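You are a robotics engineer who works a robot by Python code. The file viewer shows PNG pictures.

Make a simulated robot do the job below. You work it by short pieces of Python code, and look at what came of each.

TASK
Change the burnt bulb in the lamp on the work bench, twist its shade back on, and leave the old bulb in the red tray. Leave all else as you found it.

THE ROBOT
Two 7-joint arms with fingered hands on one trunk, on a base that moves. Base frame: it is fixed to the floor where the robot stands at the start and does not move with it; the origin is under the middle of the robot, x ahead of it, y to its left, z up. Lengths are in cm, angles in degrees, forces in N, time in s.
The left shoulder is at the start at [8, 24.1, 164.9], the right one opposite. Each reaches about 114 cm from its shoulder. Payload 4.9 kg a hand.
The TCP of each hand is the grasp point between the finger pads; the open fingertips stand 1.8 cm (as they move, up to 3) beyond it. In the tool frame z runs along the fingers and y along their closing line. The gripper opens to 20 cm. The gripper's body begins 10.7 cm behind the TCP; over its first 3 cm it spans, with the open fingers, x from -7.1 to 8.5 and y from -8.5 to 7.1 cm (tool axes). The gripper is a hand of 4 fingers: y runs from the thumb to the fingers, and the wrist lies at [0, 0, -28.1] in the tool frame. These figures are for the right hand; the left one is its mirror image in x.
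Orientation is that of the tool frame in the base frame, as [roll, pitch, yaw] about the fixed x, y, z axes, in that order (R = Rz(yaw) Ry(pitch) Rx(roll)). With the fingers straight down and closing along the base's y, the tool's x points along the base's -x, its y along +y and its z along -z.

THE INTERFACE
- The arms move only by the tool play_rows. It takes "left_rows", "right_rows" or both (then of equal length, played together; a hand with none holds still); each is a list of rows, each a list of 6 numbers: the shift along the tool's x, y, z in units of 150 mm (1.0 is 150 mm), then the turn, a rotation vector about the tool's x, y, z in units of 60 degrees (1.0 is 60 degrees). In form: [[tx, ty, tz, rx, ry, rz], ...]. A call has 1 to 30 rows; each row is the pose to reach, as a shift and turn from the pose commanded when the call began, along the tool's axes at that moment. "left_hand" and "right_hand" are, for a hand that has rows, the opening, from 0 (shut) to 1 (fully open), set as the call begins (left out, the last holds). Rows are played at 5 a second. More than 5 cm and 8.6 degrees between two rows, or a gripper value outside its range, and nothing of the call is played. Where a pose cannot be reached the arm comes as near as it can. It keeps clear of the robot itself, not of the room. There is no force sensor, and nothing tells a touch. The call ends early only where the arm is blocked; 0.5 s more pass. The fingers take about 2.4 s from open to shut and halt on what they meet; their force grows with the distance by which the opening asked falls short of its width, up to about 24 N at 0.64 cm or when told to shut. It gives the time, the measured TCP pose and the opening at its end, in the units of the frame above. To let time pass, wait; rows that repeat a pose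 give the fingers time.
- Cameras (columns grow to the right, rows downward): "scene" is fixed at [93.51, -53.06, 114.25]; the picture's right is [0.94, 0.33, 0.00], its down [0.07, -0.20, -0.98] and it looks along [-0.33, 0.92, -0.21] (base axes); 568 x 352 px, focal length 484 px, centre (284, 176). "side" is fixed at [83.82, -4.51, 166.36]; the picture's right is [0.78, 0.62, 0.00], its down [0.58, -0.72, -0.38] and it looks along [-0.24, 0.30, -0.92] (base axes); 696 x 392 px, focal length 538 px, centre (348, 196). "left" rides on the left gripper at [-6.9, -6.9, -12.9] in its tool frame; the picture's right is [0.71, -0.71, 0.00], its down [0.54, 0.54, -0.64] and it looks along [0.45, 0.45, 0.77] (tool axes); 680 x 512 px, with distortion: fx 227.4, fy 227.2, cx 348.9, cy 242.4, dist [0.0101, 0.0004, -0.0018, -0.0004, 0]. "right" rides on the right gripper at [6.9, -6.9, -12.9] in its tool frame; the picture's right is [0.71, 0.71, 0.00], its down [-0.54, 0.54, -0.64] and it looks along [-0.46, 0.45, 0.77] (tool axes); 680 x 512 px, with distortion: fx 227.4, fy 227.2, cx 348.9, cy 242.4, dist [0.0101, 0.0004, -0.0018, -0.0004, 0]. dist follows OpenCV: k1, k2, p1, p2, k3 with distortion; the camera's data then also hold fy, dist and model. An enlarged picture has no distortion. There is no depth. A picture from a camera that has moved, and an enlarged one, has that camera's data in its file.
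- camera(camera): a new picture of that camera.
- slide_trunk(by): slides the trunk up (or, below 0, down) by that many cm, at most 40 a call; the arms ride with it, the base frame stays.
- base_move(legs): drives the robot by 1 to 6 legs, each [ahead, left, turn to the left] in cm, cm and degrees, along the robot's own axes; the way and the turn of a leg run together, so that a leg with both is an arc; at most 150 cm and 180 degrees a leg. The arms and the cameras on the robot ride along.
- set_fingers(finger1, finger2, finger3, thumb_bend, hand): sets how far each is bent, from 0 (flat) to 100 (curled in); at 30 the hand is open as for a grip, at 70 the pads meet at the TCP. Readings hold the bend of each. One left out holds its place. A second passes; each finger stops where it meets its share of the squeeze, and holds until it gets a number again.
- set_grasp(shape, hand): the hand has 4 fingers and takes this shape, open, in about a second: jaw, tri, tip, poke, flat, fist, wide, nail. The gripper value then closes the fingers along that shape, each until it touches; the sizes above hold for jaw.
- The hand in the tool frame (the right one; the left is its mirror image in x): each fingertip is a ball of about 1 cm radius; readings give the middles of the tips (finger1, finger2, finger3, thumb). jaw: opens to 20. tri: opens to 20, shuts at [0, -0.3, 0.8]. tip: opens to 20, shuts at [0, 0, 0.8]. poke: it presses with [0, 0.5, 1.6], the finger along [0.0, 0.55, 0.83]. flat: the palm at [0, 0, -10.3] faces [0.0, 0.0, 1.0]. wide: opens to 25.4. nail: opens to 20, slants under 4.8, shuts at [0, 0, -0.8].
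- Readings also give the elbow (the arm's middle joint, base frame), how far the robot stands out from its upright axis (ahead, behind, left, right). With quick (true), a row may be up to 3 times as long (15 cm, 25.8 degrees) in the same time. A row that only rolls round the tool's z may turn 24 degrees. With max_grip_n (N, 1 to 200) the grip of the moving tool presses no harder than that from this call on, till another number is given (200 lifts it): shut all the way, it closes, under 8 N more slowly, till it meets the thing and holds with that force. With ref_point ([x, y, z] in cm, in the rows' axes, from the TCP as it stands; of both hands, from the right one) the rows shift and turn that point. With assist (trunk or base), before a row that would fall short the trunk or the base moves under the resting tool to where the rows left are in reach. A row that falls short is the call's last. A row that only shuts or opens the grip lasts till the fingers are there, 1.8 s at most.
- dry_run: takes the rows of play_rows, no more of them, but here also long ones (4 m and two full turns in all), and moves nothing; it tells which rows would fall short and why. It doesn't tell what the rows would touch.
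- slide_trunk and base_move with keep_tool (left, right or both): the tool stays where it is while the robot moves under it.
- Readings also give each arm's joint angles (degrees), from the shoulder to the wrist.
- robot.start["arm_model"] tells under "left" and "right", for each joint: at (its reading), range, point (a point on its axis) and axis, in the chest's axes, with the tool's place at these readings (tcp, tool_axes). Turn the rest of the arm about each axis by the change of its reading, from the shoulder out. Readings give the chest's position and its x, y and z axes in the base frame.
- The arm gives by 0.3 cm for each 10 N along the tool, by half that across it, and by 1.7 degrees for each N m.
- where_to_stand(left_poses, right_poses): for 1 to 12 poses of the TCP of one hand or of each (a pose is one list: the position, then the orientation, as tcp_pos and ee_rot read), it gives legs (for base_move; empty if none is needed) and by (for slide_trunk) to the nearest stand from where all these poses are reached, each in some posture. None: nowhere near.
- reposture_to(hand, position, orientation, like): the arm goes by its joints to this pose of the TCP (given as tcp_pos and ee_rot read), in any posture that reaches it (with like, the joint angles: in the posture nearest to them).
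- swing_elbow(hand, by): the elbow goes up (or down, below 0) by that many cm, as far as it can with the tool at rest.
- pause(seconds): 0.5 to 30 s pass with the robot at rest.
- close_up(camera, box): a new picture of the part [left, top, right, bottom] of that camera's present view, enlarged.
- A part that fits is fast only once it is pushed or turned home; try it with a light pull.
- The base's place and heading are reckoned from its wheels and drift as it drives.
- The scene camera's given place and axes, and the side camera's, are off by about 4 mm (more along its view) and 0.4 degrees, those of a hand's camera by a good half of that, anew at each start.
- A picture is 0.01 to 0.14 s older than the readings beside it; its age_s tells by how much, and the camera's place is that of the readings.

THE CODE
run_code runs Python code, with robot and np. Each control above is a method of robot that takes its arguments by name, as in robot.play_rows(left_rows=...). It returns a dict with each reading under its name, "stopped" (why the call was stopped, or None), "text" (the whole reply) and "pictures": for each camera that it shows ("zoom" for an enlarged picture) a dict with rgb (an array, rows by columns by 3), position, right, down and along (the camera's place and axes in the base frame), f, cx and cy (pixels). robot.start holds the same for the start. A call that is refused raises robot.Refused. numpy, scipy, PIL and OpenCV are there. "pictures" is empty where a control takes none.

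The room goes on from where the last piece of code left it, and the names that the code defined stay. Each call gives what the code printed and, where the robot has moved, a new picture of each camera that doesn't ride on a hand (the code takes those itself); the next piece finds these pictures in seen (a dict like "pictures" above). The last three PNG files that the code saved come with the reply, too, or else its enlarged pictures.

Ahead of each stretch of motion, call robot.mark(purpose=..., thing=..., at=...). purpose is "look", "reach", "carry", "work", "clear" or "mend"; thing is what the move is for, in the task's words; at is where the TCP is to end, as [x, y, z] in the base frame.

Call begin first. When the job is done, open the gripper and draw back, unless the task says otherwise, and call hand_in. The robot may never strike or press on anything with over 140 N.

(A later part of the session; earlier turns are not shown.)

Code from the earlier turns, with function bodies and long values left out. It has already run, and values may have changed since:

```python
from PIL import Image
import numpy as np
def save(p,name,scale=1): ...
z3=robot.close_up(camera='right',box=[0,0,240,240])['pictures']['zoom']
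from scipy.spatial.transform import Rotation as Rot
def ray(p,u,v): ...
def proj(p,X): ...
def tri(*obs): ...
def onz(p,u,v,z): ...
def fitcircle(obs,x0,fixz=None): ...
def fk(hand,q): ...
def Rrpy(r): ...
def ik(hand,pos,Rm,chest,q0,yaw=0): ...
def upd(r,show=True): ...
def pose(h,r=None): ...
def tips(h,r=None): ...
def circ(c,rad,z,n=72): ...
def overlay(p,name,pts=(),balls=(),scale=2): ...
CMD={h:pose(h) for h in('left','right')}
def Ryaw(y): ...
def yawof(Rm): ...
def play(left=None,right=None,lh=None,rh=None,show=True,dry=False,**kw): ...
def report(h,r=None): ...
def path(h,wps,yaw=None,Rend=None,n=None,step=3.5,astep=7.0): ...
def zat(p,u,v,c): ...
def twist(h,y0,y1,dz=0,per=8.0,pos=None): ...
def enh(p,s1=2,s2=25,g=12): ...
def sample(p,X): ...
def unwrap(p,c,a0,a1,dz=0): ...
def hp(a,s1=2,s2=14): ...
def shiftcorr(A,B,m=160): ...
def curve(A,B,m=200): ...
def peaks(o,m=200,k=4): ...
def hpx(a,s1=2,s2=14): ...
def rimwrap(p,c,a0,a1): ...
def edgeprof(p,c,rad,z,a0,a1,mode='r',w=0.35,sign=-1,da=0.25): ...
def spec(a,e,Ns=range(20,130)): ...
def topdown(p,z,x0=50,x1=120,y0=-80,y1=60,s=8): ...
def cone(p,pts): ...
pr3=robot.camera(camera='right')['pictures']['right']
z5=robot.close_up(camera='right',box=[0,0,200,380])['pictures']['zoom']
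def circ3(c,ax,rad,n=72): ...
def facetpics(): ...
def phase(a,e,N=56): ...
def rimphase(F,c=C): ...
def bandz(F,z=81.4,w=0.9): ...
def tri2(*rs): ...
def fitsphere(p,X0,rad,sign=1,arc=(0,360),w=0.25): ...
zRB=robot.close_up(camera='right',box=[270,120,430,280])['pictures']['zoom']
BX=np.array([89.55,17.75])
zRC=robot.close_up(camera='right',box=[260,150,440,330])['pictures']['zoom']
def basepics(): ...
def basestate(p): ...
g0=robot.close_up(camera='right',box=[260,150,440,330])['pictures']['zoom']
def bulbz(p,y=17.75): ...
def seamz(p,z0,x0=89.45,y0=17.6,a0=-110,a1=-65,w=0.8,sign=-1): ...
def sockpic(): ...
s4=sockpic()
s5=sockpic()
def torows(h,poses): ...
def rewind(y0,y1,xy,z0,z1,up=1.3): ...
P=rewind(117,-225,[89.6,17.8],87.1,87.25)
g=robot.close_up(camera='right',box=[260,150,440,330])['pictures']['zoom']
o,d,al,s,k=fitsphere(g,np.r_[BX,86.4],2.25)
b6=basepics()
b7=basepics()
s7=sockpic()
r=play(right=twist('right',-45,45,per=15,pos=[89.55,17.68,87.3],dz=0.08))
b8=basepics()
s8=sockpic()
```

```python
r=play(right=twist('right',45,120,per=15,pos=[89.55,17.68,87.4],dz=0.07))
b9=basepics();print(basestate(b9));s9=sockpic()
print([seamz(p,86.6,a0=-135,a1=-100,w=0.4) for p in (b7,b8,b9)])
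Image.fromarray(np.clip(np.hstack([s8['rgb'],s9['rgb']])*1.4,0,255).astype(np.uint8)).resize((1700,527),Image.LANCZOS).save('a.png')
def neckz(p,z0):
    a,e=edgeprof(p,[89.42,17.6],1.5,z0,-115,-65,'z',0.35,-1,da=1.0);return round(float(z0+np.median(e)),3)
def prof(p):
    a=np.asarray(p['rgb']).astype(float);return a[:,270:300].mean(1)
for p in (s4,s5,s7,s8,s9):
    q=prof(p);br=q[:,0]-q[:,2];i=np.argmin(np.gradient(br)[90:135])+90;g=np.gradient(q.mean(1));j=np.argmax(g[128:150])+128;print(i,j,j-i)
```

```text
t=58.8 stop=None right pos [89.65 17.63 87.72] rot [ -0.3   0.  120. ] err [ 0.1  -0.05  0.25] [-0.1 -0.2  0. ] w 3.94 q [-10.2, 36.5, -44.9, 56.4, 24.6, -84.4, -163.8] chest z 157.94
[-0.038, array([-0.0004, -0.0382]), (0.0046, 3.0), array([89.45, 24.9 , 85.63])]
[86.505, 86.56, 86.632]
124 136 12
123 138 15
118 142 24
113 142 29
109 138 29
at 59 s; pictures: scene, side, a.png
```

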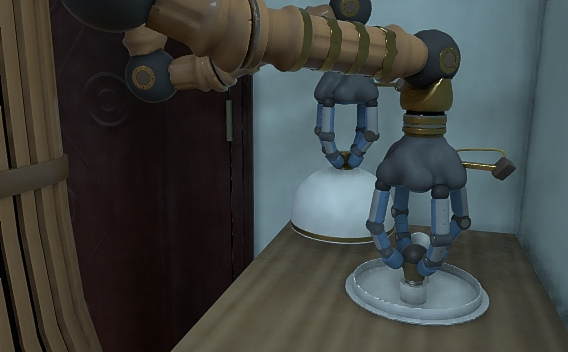

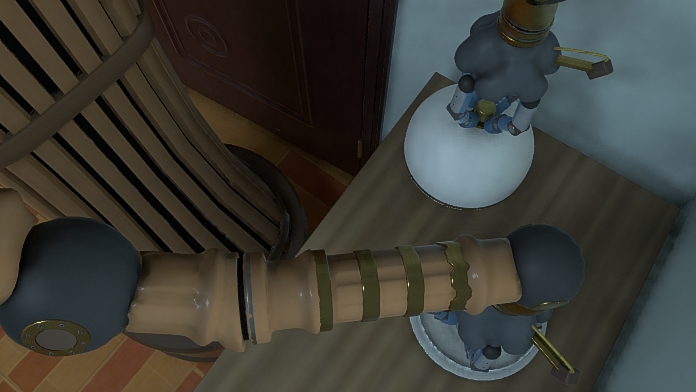

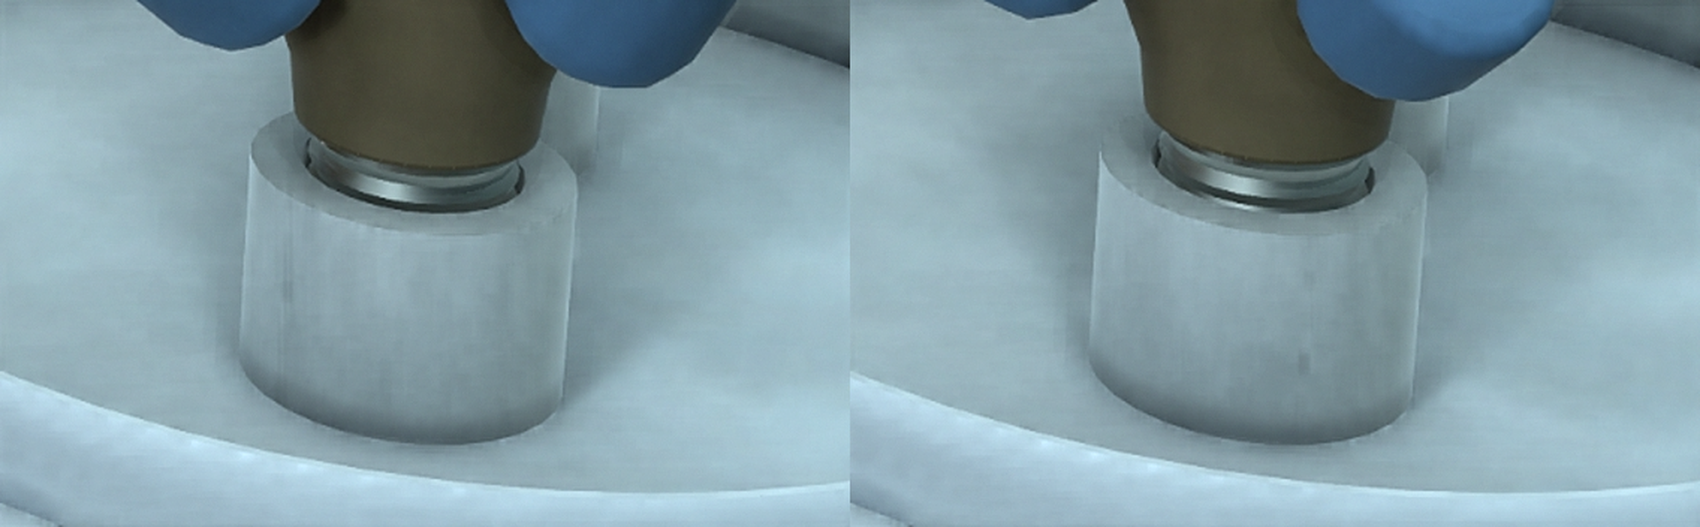

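```python
robot.mark(purpose='work',thing='burnt bulb (new hold to unscrew further)',at=[89.55,17.68,87.7])
r=play(right=rewind(120,-135,[89.55,17.68],87.6,87.6,up=1.0),rh=0.27)
r=play(right=[CMD['right']]*3,rh=0.0,max_grip_n=14)
s10=sockpic();b10=basepics()
robot.mark(purpose='work',thing='burnt bulb',at=[89.55,17.68,87.8])
r=play(right=twist('right',-135,-45,per=15,pos=[89.55,17.68,87.48],dz=0.07))
print(r['right_fingertips'])
b11=basepics();s11=sockpic()
for b in (b10,b11): print(basestate(b),seamz(b,86.7))
Image.fromarray(np.clip(np.hstack([s10['rgb'],s11['rgb']])*1.4,0,255).astype(np.uint8)).resize((1700,527),Image.LANCZOS).save('a.png')
```

```text
t=62.8 stop=None right pos [89.6  17.8  87.77] rot [-2.000e-01  1.000e-01 -1.347e+02] err [0.05 0.12 0.17] [-0.   0.1  0.3] w 5.4 q [-33.9, 31.6, 2.9, 56.1, -1.5, -87.6, 75.9] chest z 157.99
t=64.7 stop=None right pos [89.63 17.8  87.72] rot [-5.000e-01  1.000e-01 -1.348e+02] err [0.08 0.12 0.12] [-0.1  0.4  0.2] w 4.06 q [-33.9, 31.8, 2.9, 55.7, -1.5, -87.5, 76.0] chest z 157.98
t=66.4 stop=None right pos [89.58 17.76 87.75] rot [ -0.5   0.2 -44.7] err [0.03 0.08 0.2 ] [-0.4  0.4  0.3] w 4.1 q [-25.3, 32.3, -13.5, 55.6, 7.1, -87.4, -9.2] chest z 157.99
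[[2.8, -0.15, 0.83], [0.15, 2.81, 0.82], [-3.01, 0.03, 0.85], [0.02, -2.93, 0.74]]
[-0.037, array([-0.0004, -0.0374]), (0.0046, 3.06), array([89.43, 24.9 , 85.65])] 86.643
[-0.024, array([-0.0004, -0.0243]), (0.0039, 3.19), array([89.46, 24.9 , 85.94])] 86.694
at 66 s; pictures: scene, side, a.png
```

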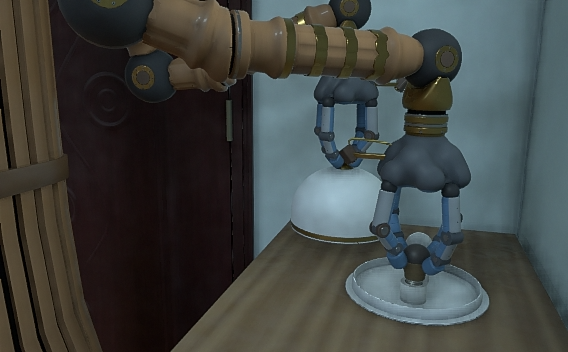

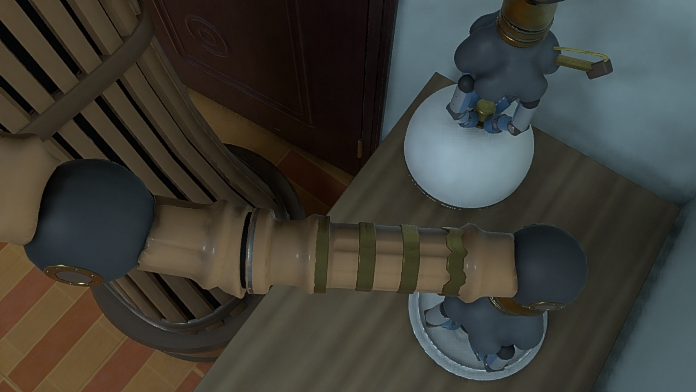

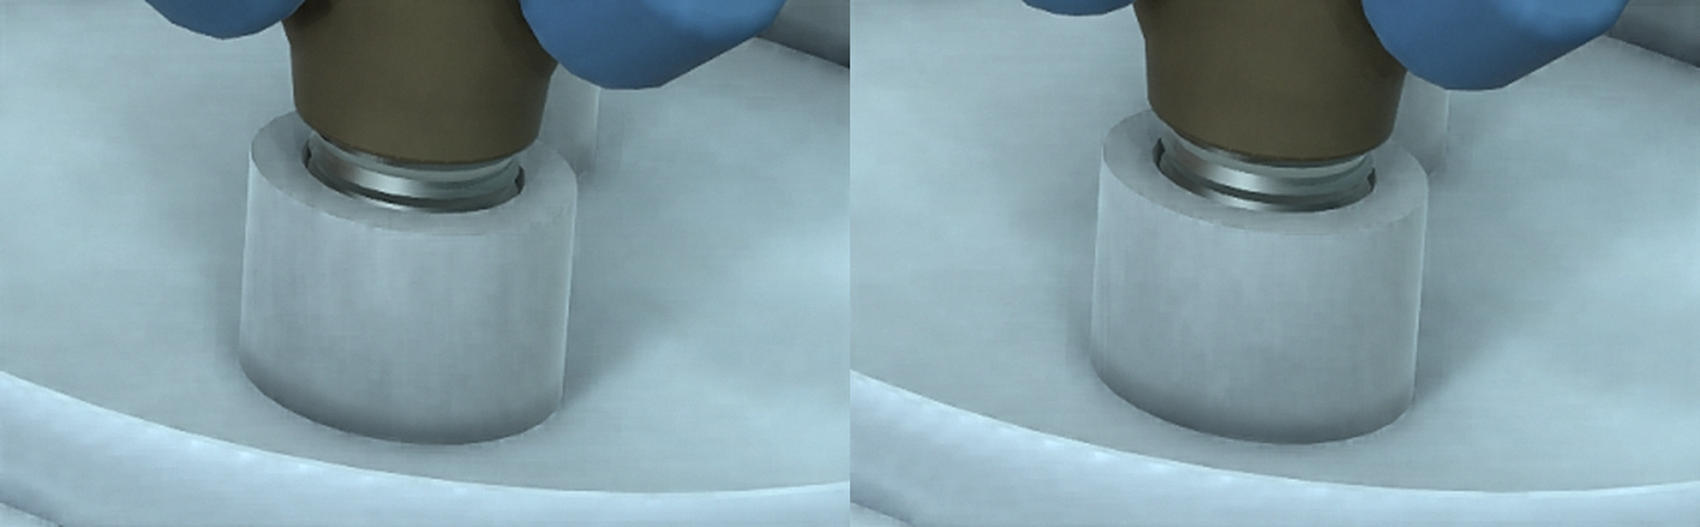

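```python
robot.mark(purpose='carry',thing='burnt bulb',at=[89.55,17.68,91])
r=play(right=[(np.array([89.55,17.68,z]),Ryaw(-45)) for z in (87.9,88.5,89.3,90.2,91.0)])
b12=basepics();print(basestate(b12))
zO=robot.close_up(camera='scene',box=[370,215,460,315])['pictures']['zoom'];save(zO,'a.png',2)
gO=robot.close_up(camera='right',box=[260,120,440,330])['pictures']['zoom'];save(gO,'r.png',1.3)
for z in (83,83.5): print([onz(pr3,u/1.7,v/1.7,z) for u,v in [(403,88),(571,-2),(618,162),(473,222)]])
print([onz(z5,u/1.7,v/1.7,83) for u,v in [(575,112),(808,-5),(867,212),(672,296)]])
print(tri((z5,575/1.7,112/1.7),(z3,122,64)),tri((z5,672/1.7,296/1.7),(z3,157,255)),tri((z5,867/1.7,212/1.7),(z3,447,358)))
f=fitsphere(z5,np.array([92,-32.3,87]),2.25,-1,arc=(150,390),w=0.45);print((f[0]+f[1]*2.25/np.sin(f[2])).round(2),f[3:])
f2=fitsphere(z3,np.array([92,-32.3,87]),2.25,-1,arc=(90,290),w=0.3);print((f2[0]+f2[1]*2.25/np.sin(f2[2])).round(2),f2[3:]);print(tri2(f[:2],f2[:2]))
```

```text
t=68.0 stop=None right pos [89.67 17.73 91.16] rot [ -0.3   0.3 -45.2] err [0.12 0.05 0.16] [-0.1  0.4 -0.2] w 4.08 q [-24.9, 31.7, -13.4, 61.3, 7.0, -92.4, -8.5] chest z 157.98
[-0.024, array([-0.0004, -0.024 ]), (0.0038, 3.17), array([89.4 , 24.9 , 85.19])]
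[array([ 70.99, -35.06,  83.  ]), array([ 67.64, -22.29,  83.  ]), array([ 76.85, -19.67,  83.  ]), array([ 80.16, -32.62,  83.  ])]
[array([ 71.  , -34.87,  83.5 ]), array([ 67.7 , -22.28,  83.5 ]), array([ 76.79, -19.69,  83.5 ]), array([ 80.05, -32.46,  83.5 ])]
[array([ 70.87, -35.12,  83.  ]), array([ 67.68, -22.12,  83.  ]), array([ 76.84, -19.73,  83.  ]), array([ 80.31, -32.55,  83.  ])]
(array([ 70.83, -34.88,  84.11]), [0.18, 0.18]) (array([ 79.99, -32.8 ,  83.63]), [0.47, 0.47]) (array([ 77.03, -19.97,  80.56]), [0.35, 0.35])
[ 92.97 -32.32  86.21] (0.02, 0.85)
[ 92.85 -32.6   86.53] (0.008, 0.84)
(array([ 92.6 , -32.31,  86.72]), [0.16, 0.16])
at 68 s; pictures: scene, side, a.png, r.png
```

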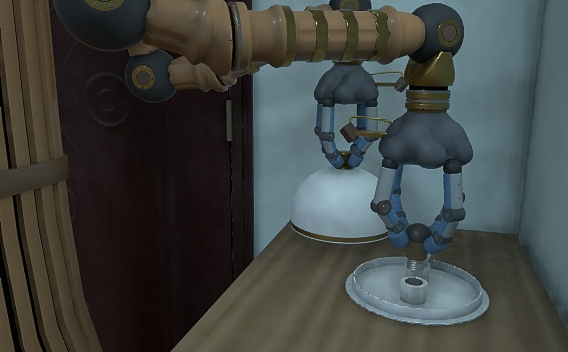

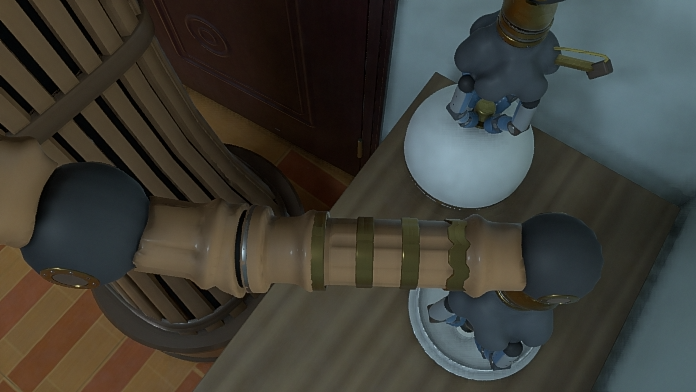

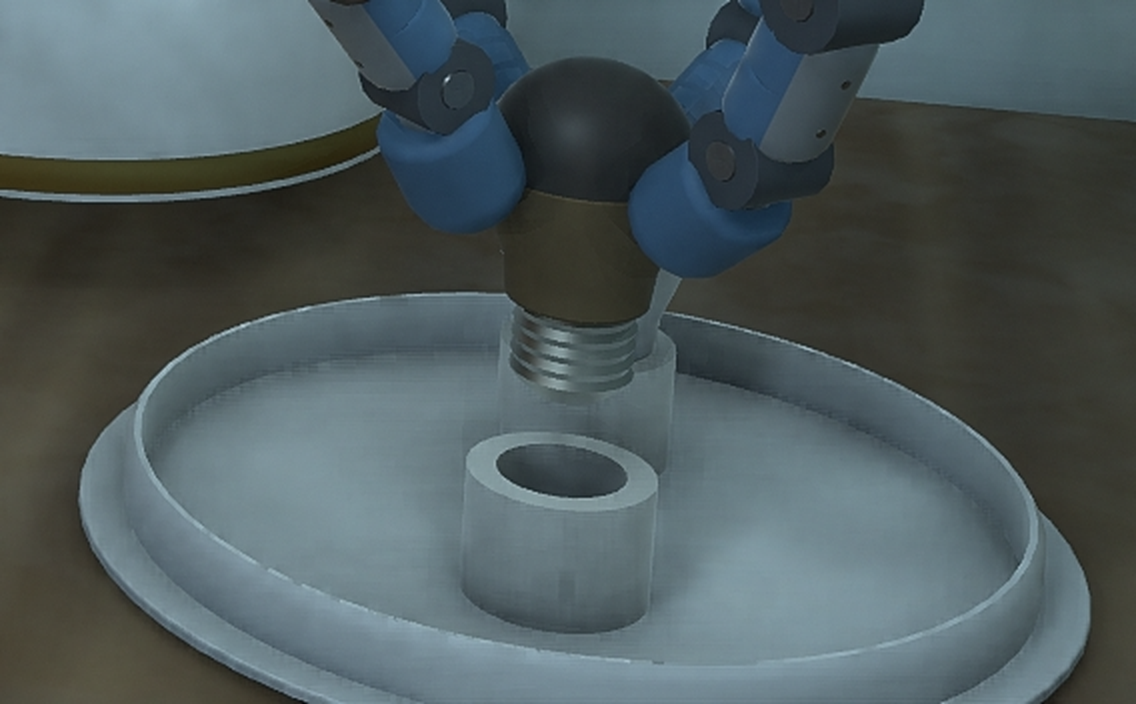

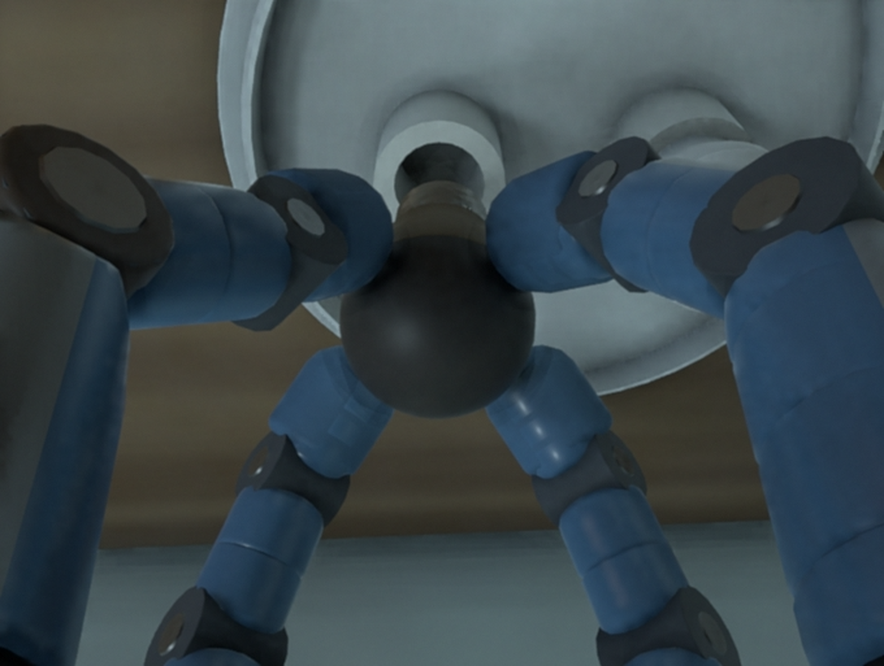

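```python
u=np.array([np.cos(np.radians(104)),np.sin(np.radians(104)),0])
Rtray=Rot.from_rotvec(np.cross([0,0,1],u)*np.radians(20)).as_matrix()@Ryaw(59)
print(Rtray[:,2])
P=path('right',[[88,11,94],[78,-14,95],[74,-26.8,91]],Rend=Rtray,n=19)
play(right=P,dry=True)
robot.mark(purpose='carry',thing='old bulb to the red tray',at=[74,-27.6,85.7])
r=play(right=P)
gT=robot.camera(camera='right')['pictures']['right']
TC=np.array([[70.9,-35.0,83.5],[67.7,-22.2,83.5],[76.8,-19.7,83.5],[80.1,-32.6,83.5]])
overlay(gT,'r.png',[np.concatenate([np.linspace(TC[i],TC[(i+1)%4],12) for i in range(4)])],[],1.7)
zE=robot.close_up(camera='scene',box=[375,225,455,315])['pictures']['zoom'];save(zE,'a.png',1.6)
zF=robot.close_up(camera='side',box=[400,235,560,385])['pictures']['zoom'];save(zF,'b.png',1.6)
```

```text
[ 0.08274216 -0.33186068 -0.93969262]
every row is in reach
right fingertips at the last pose, as now bent (base frame): [[72.6, -29.2, 91.3], [71.6, -25.6, 89.8], [75.6, -24.6, 89.8], [76.4, -28.3, 91.3]]
t=73.1 stop=None right pos [ 74.02 -26.77  91.48] rot [-20.2   5.9  58.2] err [0.02 0.03 0.48] [-0.2  0.2 -0.2] w 4.11 q [15.5, -7.2, -15.6, 109.4, -21.6, -96.9, -152.9] chest z 158.01
at 73 s; pictures: scene, side, r.png, a.png, b.png
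```

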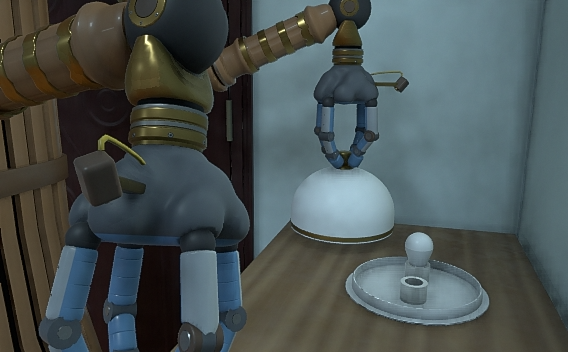

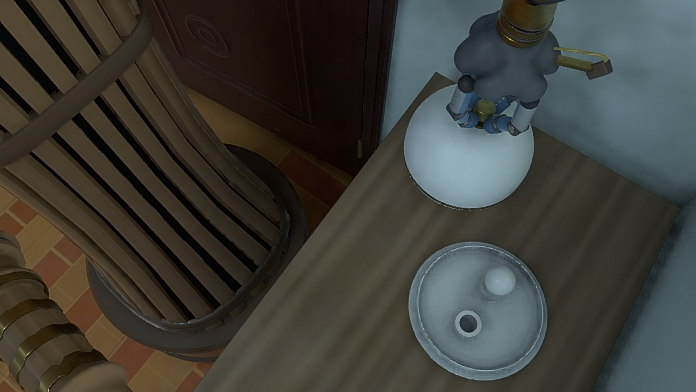

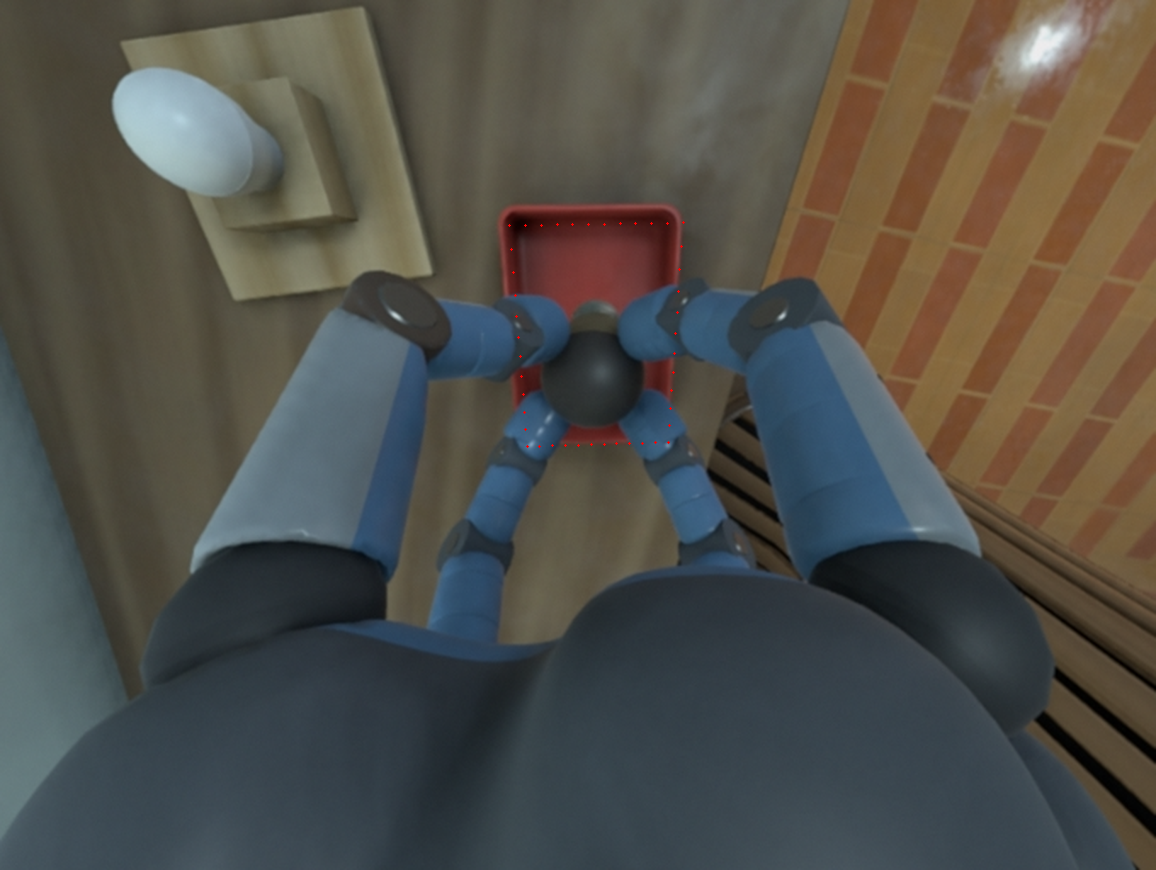

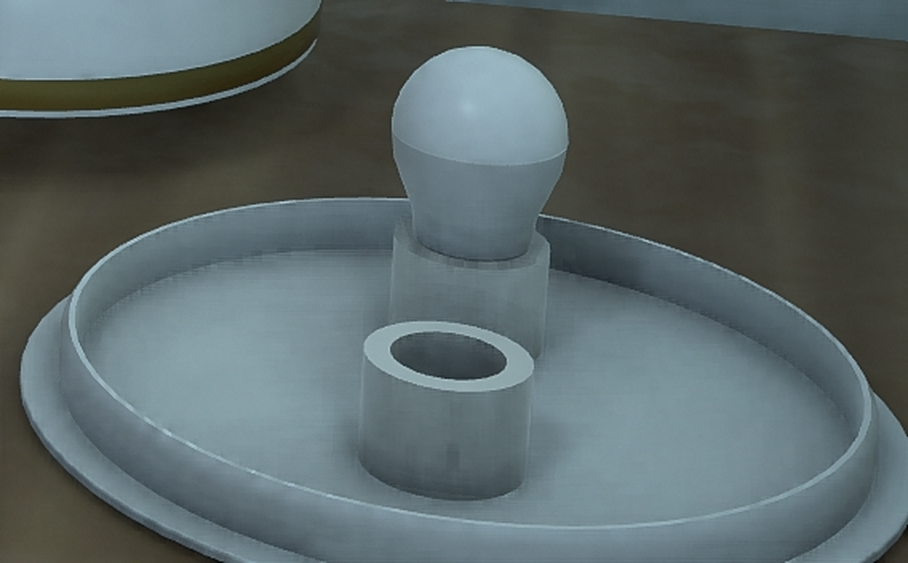

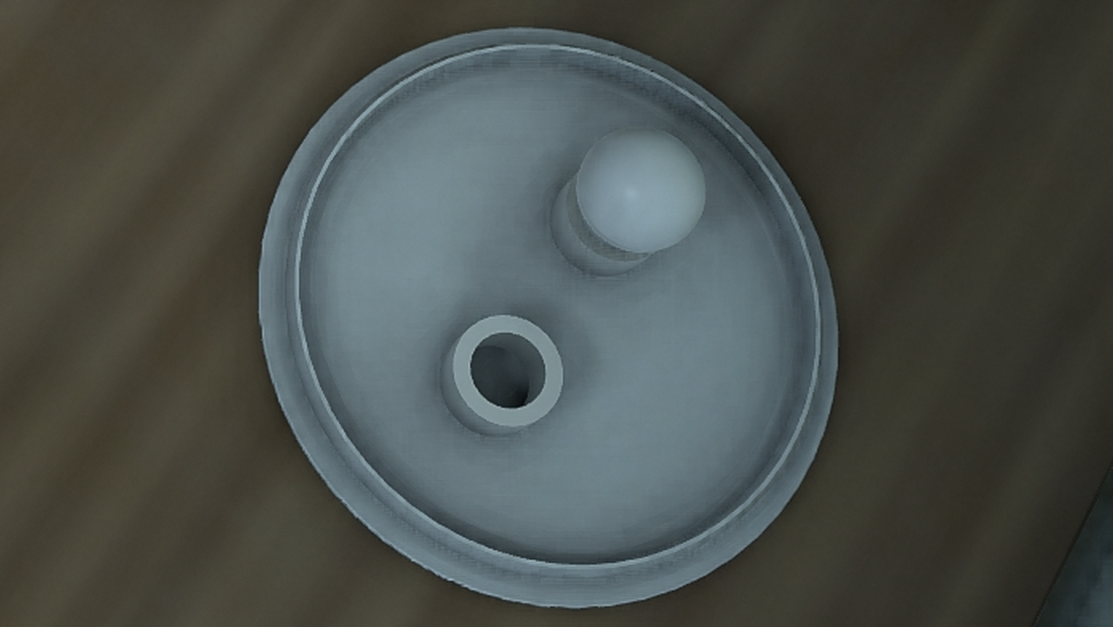

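```python
print(tri((gT,678/1.7,208/1.7),(pr3,403/1.7,88/1.7)),tri((gT,503/1.7,209/1.7),(pr3,473/1.7,221/1.7)))
print('board',tri((gT,235/1.7,299/1.7),(pr3,590/1.7,359/1.7)),tri((gT,121/1.7,43/1.7),(pr3,500/1.7,396/1.7)),tri((gT,432/1.7,274/1.7),(pr3,532/1.7,260/1.7)))
zN=robot.close_up(camera='right',box=[50,20,200,140])['pictures']['zoom'];save(zN,'a.png',1.5)
f3=fitsphere(zN,np.array([92.8,-32.4,86.5]),2.25,-1,arc=(40,260),w=0.25);print((f3[0]+f3[1]*2.25/np.sin(f3[2])).round(2),f3[3:])
print(tri2(f[:2],f3[:2]))
zT=robot.close_up(camera='right',box=[280,110,420,275])['pictures']['zoom'];save(zT,'b.png',1.5)
```

```text
(array([ 70.86, -36.14,  80.24]), [0.06, 0.06]) (array([ 81.03, -33.55,  80.02]), [0.29, 0.29])
board (array([ 96.95, -24.01,  80.49]), [0.29, 0.29]) (array([100.87, -35.91,  81.26]), [0.29, 0.29]) (array([ 85.  , -28.68,  80.05]), [0.21, 0.21])
[ 93.3  -32.5   86.56] (0.003, 0.84)
(array([ 92.87, -32.33,  86.74]), [0.25, 0.25])
at 73 s; pictures: a.png, b.png
```

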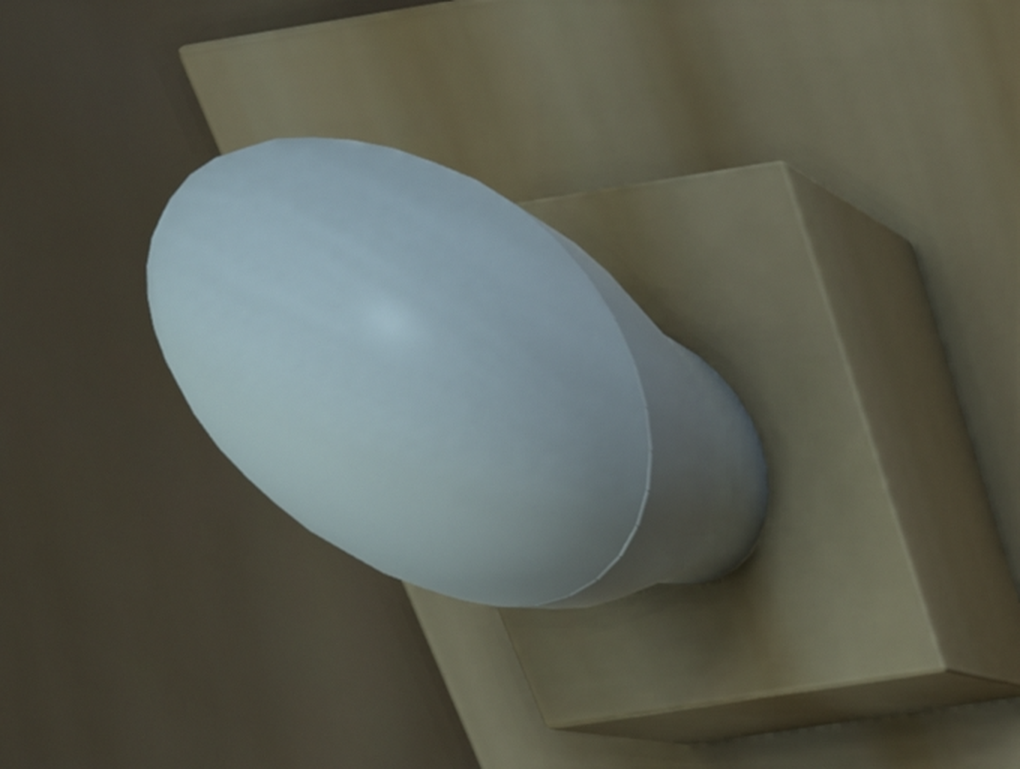

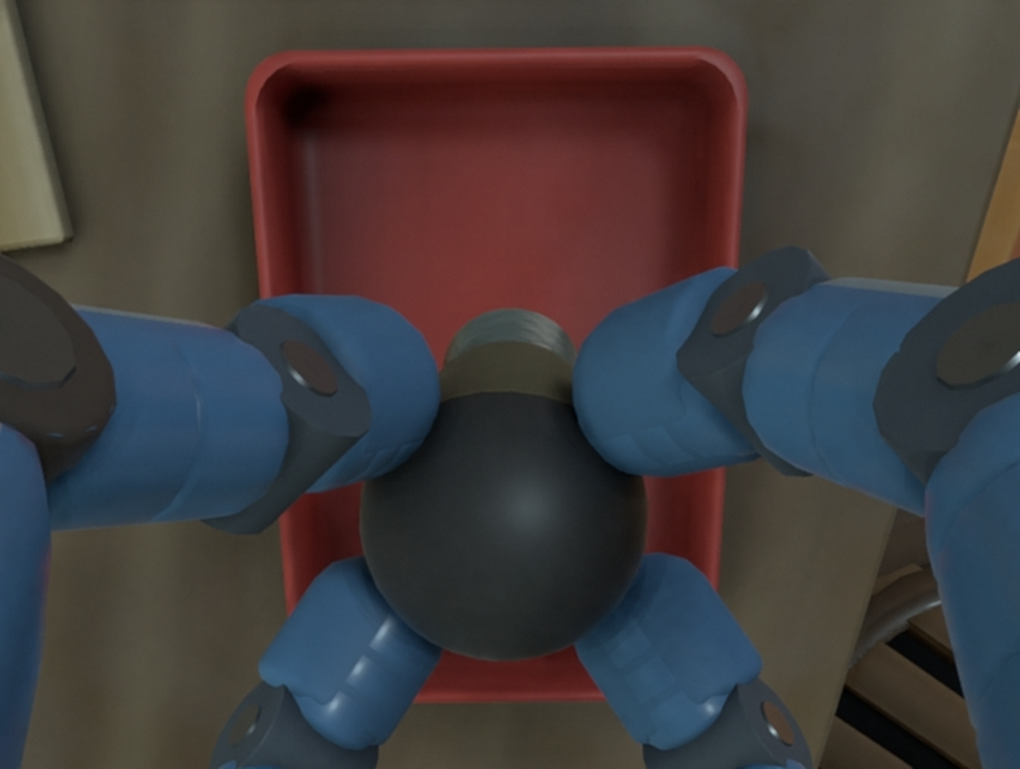

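```python
e0=onz(zT,498/1.5,48/1.5,83.7);e1=onz(zT,505/1.5,702/1.5,83.7);tc=(e0+e1)/2;print(e0,e1,tc)
tgt=np.array([tc[0],tc[1],0])-0.2*u;tgt[2]=85.4;print(tgt)
robot.mark(purpose='carry',thing='old bulb to the red tray',at=[float(x) for x in tgt])
r=play(right=path('right',[tgt],n=6))
zT1=robot.close_up(camera='right',box=[250,90,450,330])['pictures']['zoom'];save(zT1,'a.png',1.4)
print(r['right_fingertips'])
```

```text
[ 75.97 -34.6   83.7 ] [ 72.52 -21.03  83.7 ] [ 74.245 -27.815  83.7  ]
[ 74.29338438 -28.00905915  85.4       ]
t=74.8 stop=None right pos [ 74.34 -27.87  86.35] rot [-20.4   5.7  58.5] err [0.05 0.14 0.95] [-0.3 -0.   0.1] w 4.13 q [15.8, -7.1, -14.2, 102.1, -21.1, -89.3, -152.1] chest z 157.87
[[2.82, -0.1, 0.69], [0.13, 2.9, 0.68], [-2.88, -0.03, 0.85], [-0.04, -2.79, 0.68]]
at 75 s; pictures: scene, side, a.png
```

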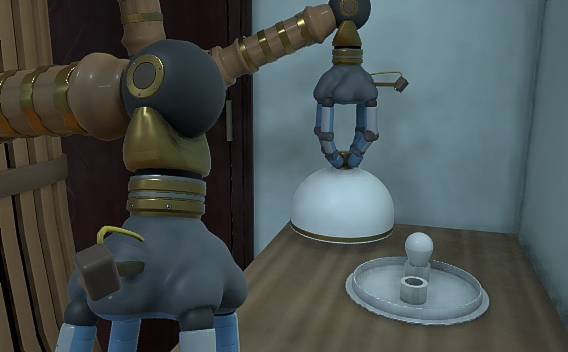

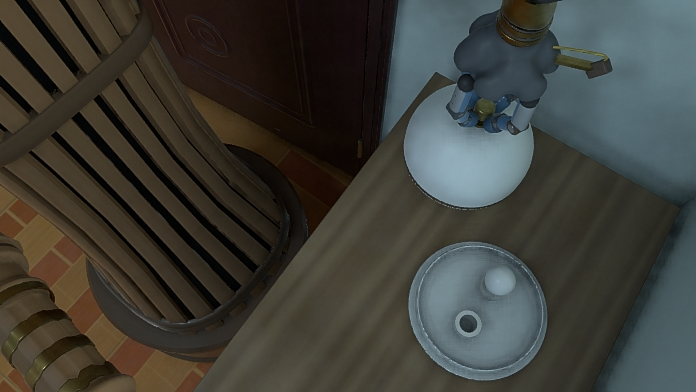

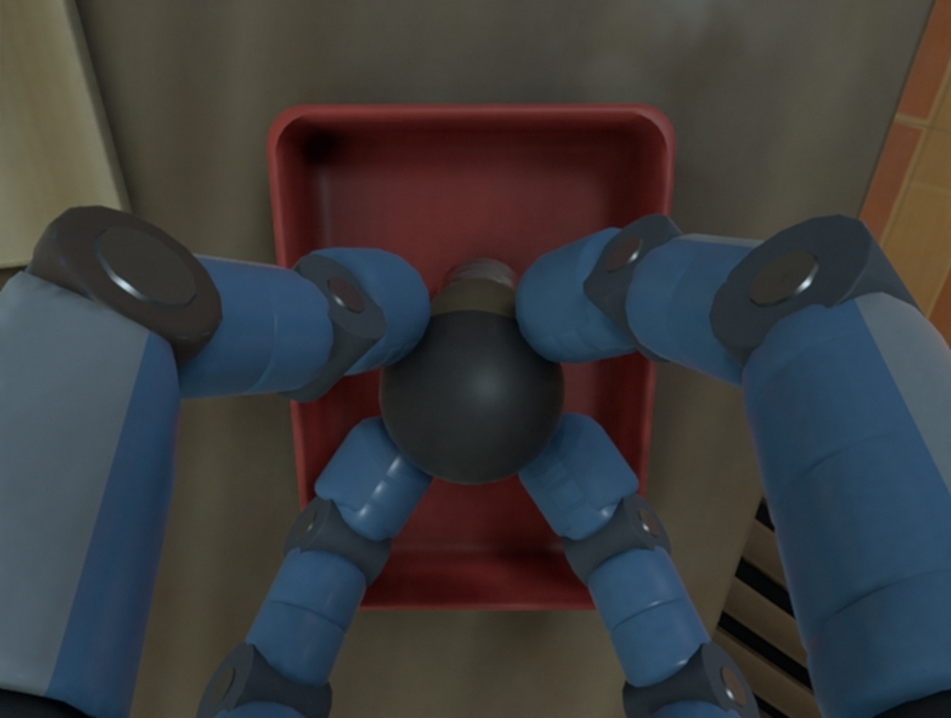

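```python
robot.mark(purpose='clear',thing='old bulb in the red tray',at=[74,-26.8,90])
a=np.array([74.29,-27.95,85.9])
r=play(right=[(a,Rtray)]*3,rh=0.31)
zT2=robot.close_up(camera='right',box=[250,90,450,330])['pictures']['zoom'];save(zT2,'a.png',1.2)
print(r['right_fingertips'])
```

```text
t=75.9 stop=None right pos [ 74.2  -27.65  86.23] rot [-20.2   5.5  58.6] err [-0.09  0.3   0.33] [-0.  -0.1  0.2] w 6.25 q [15.7, -7.3, -14.1, 102.4, -20.9, -89.3, -152.1] chest z 157.96
[[3.86, -0.08, 0.87], [-0.02, 3.92, 0.85], [-3.97, 0.04, 0.84], [0.03, -4.01, 0.84]]
at 77 s; pictures: scene, side, a.png
```

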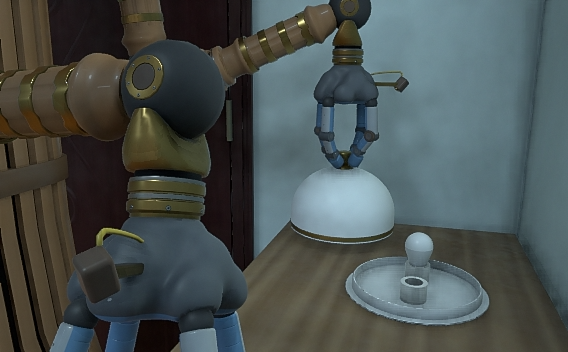

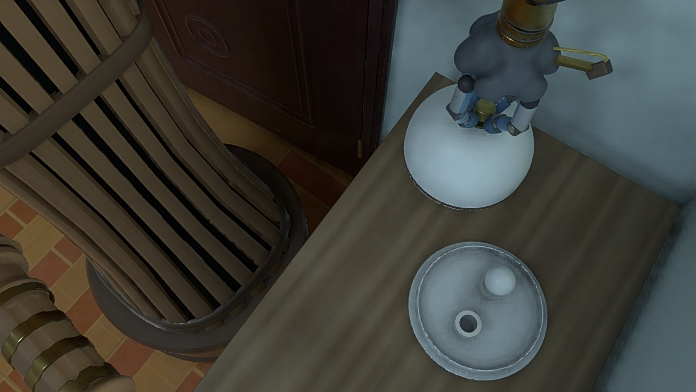

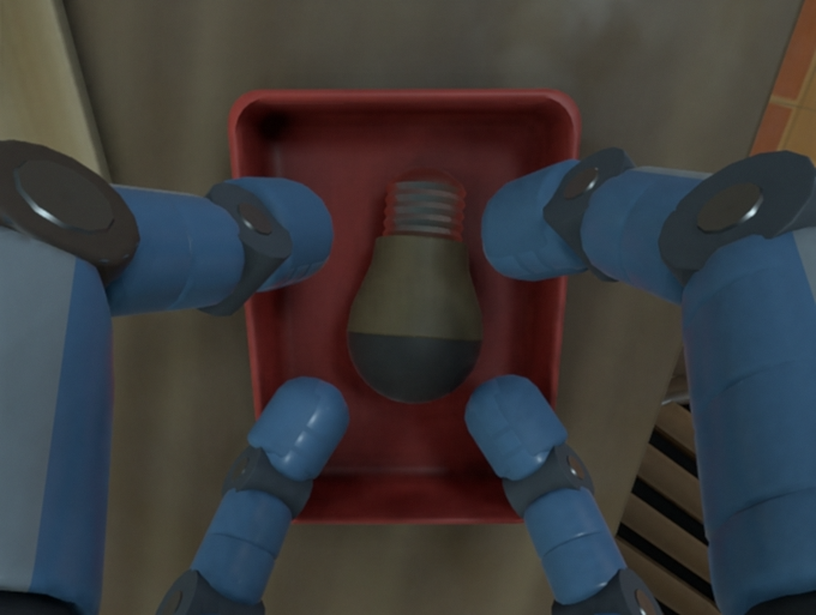

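```python
P=path('right',[[75,-27.6,90.5],[84,-30,93.8],[93.0,-32.4,93]],yaw=65,n=11)
play(right=P,dry=True)
robot.mark(purpose='reach',thing='new bulb',at=[93,-32.4,87.4])
r=play(right=P,rh=0.33)
gN=robot.close_up(camera='right',box=[260,120,440,330])['pictures']['zoom'];save(gN,'r.png',1.5)
f4=fitsphere(gN,np.array([93,-32.4,86.6]),2.25,-1,arc=(160,380),w=0.25);print((f4[0]+f4[1]*2.25/np.sin(f4[2])).round(2),f4[3:])
print(tri2(f4[:2],f3[:2]))
# the same measure on the old bulb when the hand was centred on it, in tool axes
for nm,gg,X in (('old, hover',zRB,[89.6,17.7,86.1]),('old, round it',zRC,[89.6,17.7,86.1]),('old, held',g0,[89.6,17.7,86.1]),('old, lifted',gO,[89.6,17.7,90.3])):
    ff=fitsphere(gg,np.array(X),2.25,1,arc=(180,360));c=ff[1]*2.25/np.sin(ff[2]);print(nm,np.array([c@gg['right'],c@gg['down'],c@gg['along']]).round(2),ff[3:])
c=f4[1]*2.25/np.sin(f4[2]);print('new',np.array([c@gN['right'],c@gN['down'],c@gN['along']]).round(2))
```

```text
every row is in reach
right fingertips at the last pose, as now bent (base frame): [[91.3, -36.0, 92.5], [89.3, -30.7, 92.5], [94.7, -28.6, 92.5], [96.6, -34.0, 92.5]]
t=79.3 stop=None right pos [ 92.98 -32.67  93.02] rot [ 0.3  0.2 64.8] err [-0.02 -0.27  0.02] [ 0.1  0.3 -0.2] w 6.46 q [20.7, 23.5, -11.5, 76.7, 4.7, -99.9, -164.5] chest z 157.76
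[ 93.26 -32.61  86.53] (0.006, 0.91)
(array([ 93.28, -32.55,  86.54]), [0.06, 0.06])
old, hover [ 0.65 -7.08 22.95] (0.007, 1.0)
old, round it [ 0.14 -0.62 19.64] (0.078, 0.91)
old, held [ 0.08 -0.79 17.17] (0.045, 0.8)
old, lifted [-0.03 -1.54 16.77] (0.01, 0.73)
new [-0.29 -5.13 21.3 ]
at 79 s; pictures: scene, side, r.png
```

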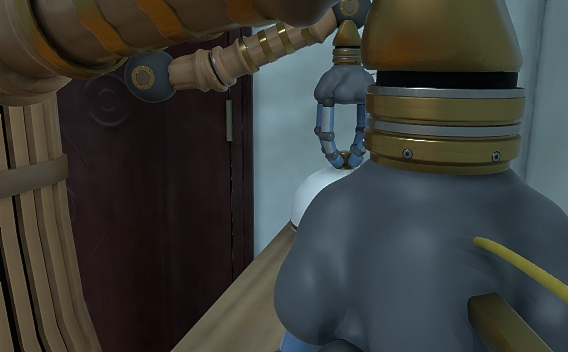

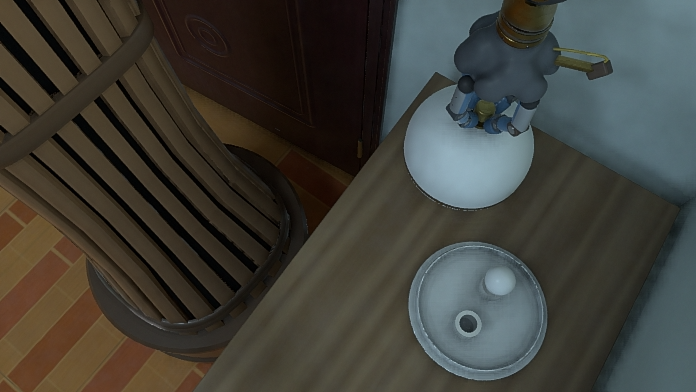

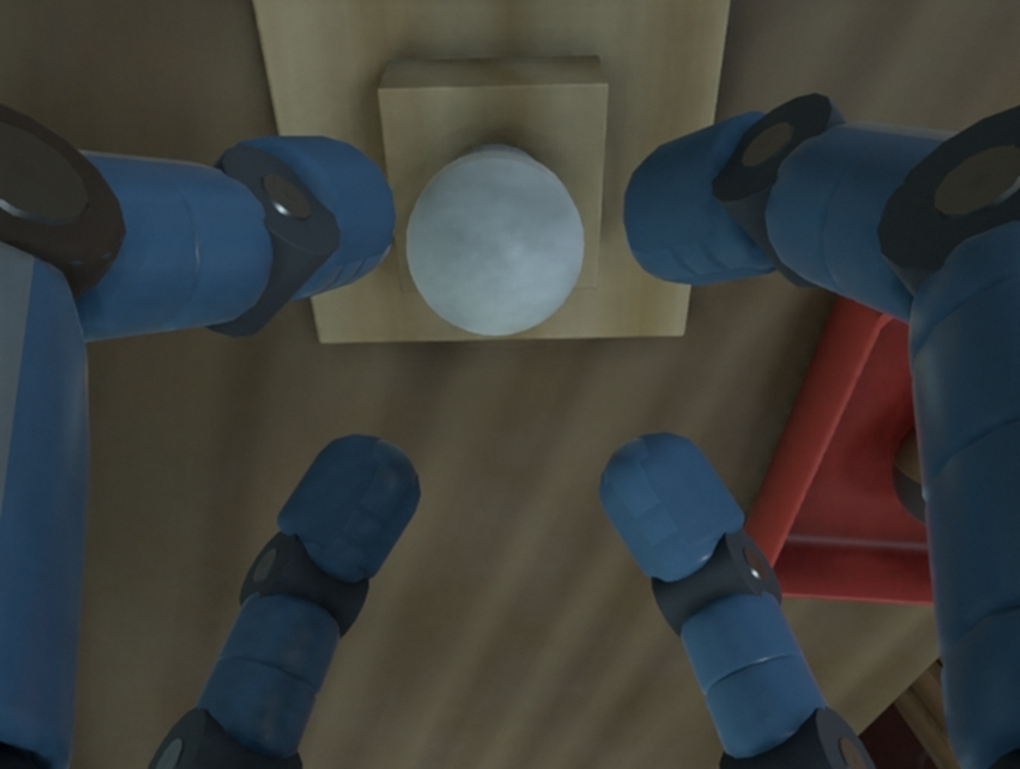

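```python
r=play(right=path('right',[[93.28,-32.25,87.35]],n=6),rh=0.29)
gN1=robot.close_up(camera='right',box=[260,120,440,330])['pictures']['zoom']
def toolrel(gg,X,sg,arc):
    ff=fitsphere(gg,np.array(X),2.25,sg,arc=arc);c=ff[1]*2.25/np.sin(ff[2]);a,b,d=c@gg['right'],c@gg['down'],c@gg['along'];return np.array([a,.766*b+.643*d,-.643*b+.766*d]).round(2),ff[3:]
print(toolrel(gN1,[93.26,-32.6,86.53],-1,(160,380)))
r=play(right=[CMD['right']]*2,rh=0.0,max_grip_n=16)
print(r['right_fingertips'])
gN2=robot.close_up(camera='right',box=[260,120,440,330])['pictures']['zoom']
print(toolrel(gN2,[93.26,-32.6,86.53],-1,(160,380)))
Image.fromarray(np.hstack([gN1['rgb'],gN2['rgb']])).save('r.png')
```

```text
t=81.0 stop=None right pos [ 93.29 -32.29  87.6 ] rot [ 0.3  0.1 64.7] err [ 0.01 -0.04  0.25] [ 0.2  0.2 -0.3] w 5.8 q [20.1, 23.8, -11.9, 68.6, 4.9, -92.0, -164.1] chest z 157.77
(array([ 0.2 ,  9.52, 14.05]), (0.006, 0.85))
t=82.9 stop=None right pos [ 93.28 -32.33  87.61] rot [ 0.2  0.  64.7] err [ 0.   -0.08  0.26] [ 0.2  0.1 -0.3] w 3.8 q [20.1, 23.8, -11.9, 68.6, 4.8, -92.0, -164.2] chest z 157.76
[[2.64, 0.07, 0.86], [-0.03, 2.84, 0.74], [-2.78, 0.02, 0.81], [-0.04, -2.73, 0.77]]
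(array([1.000e-02, 9.520e+00, 1.404e+01]), (0.004, 0.84))
at 83 s; pictures: scene, side, r.png
```

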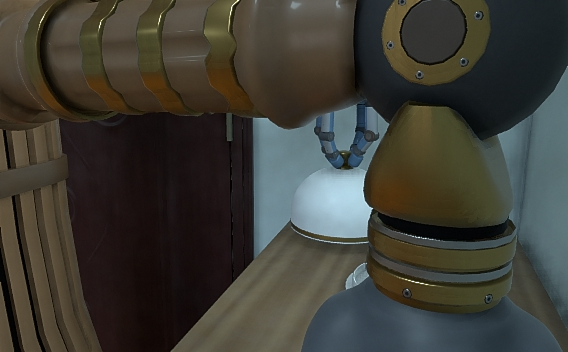

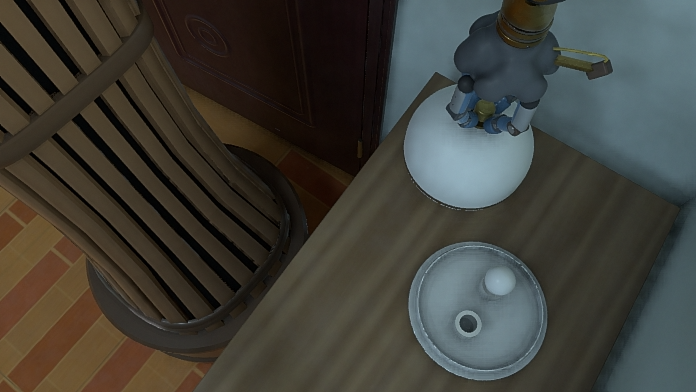

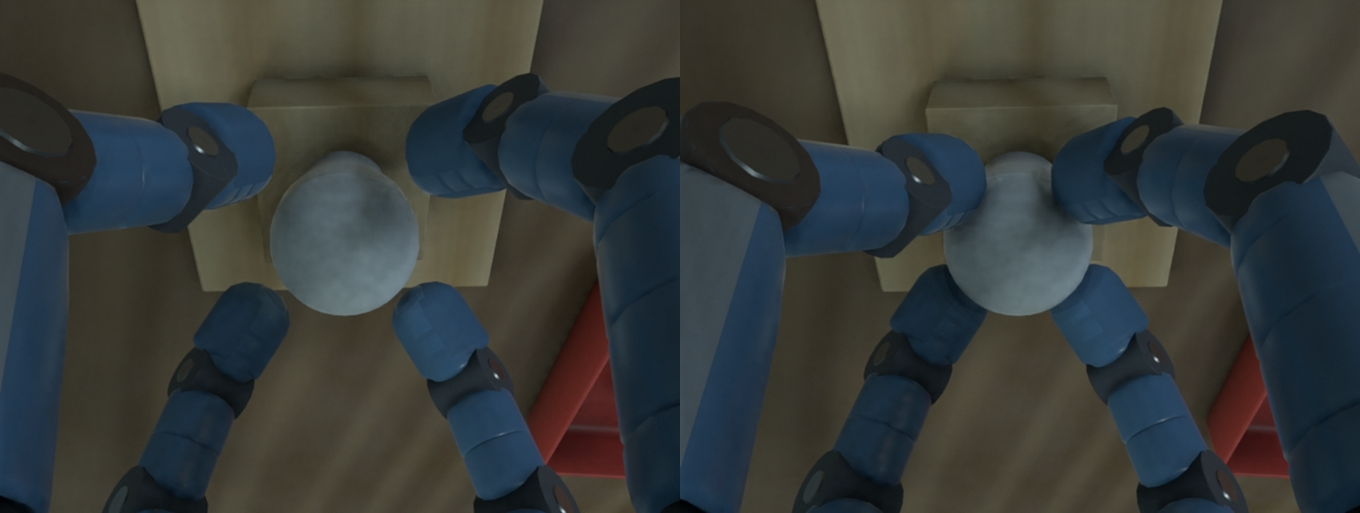

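```python
robot.mark(purpose='carry',thing='new bulb',at=[93.28,-32.25,91.5])
r=play(right=[(np.array([93.28,-32.25,z]),Ryaw(65)) for z in (87.8,88.6,89.6,90.6,91.5)])
gN3=robot.close_up(camera='right',box=[260,120,440,330])['pictures']['zoom'];save(gN3,'r.png',1.5)
print(toolrel(gN3,[93.26,-32.6,90.6],-1,(160,380)))
```

```text
t=84.4 stop=None right pos [ 93.28 -32.3   91.71] rot [ 0.2  0.  64.7] err [ 0.   -0.05  0.21] [ 0.2  0.1 -0.3] w 3.77 q [20.5, 23.6, -12.0, 74.8, 4.9, -97.9, -163.9] chest z 157.76
(array([ 0.02,  9.53, 14.05]), (0.006, 0.84))
at 84 s; pictures: scene, side, r.png
```

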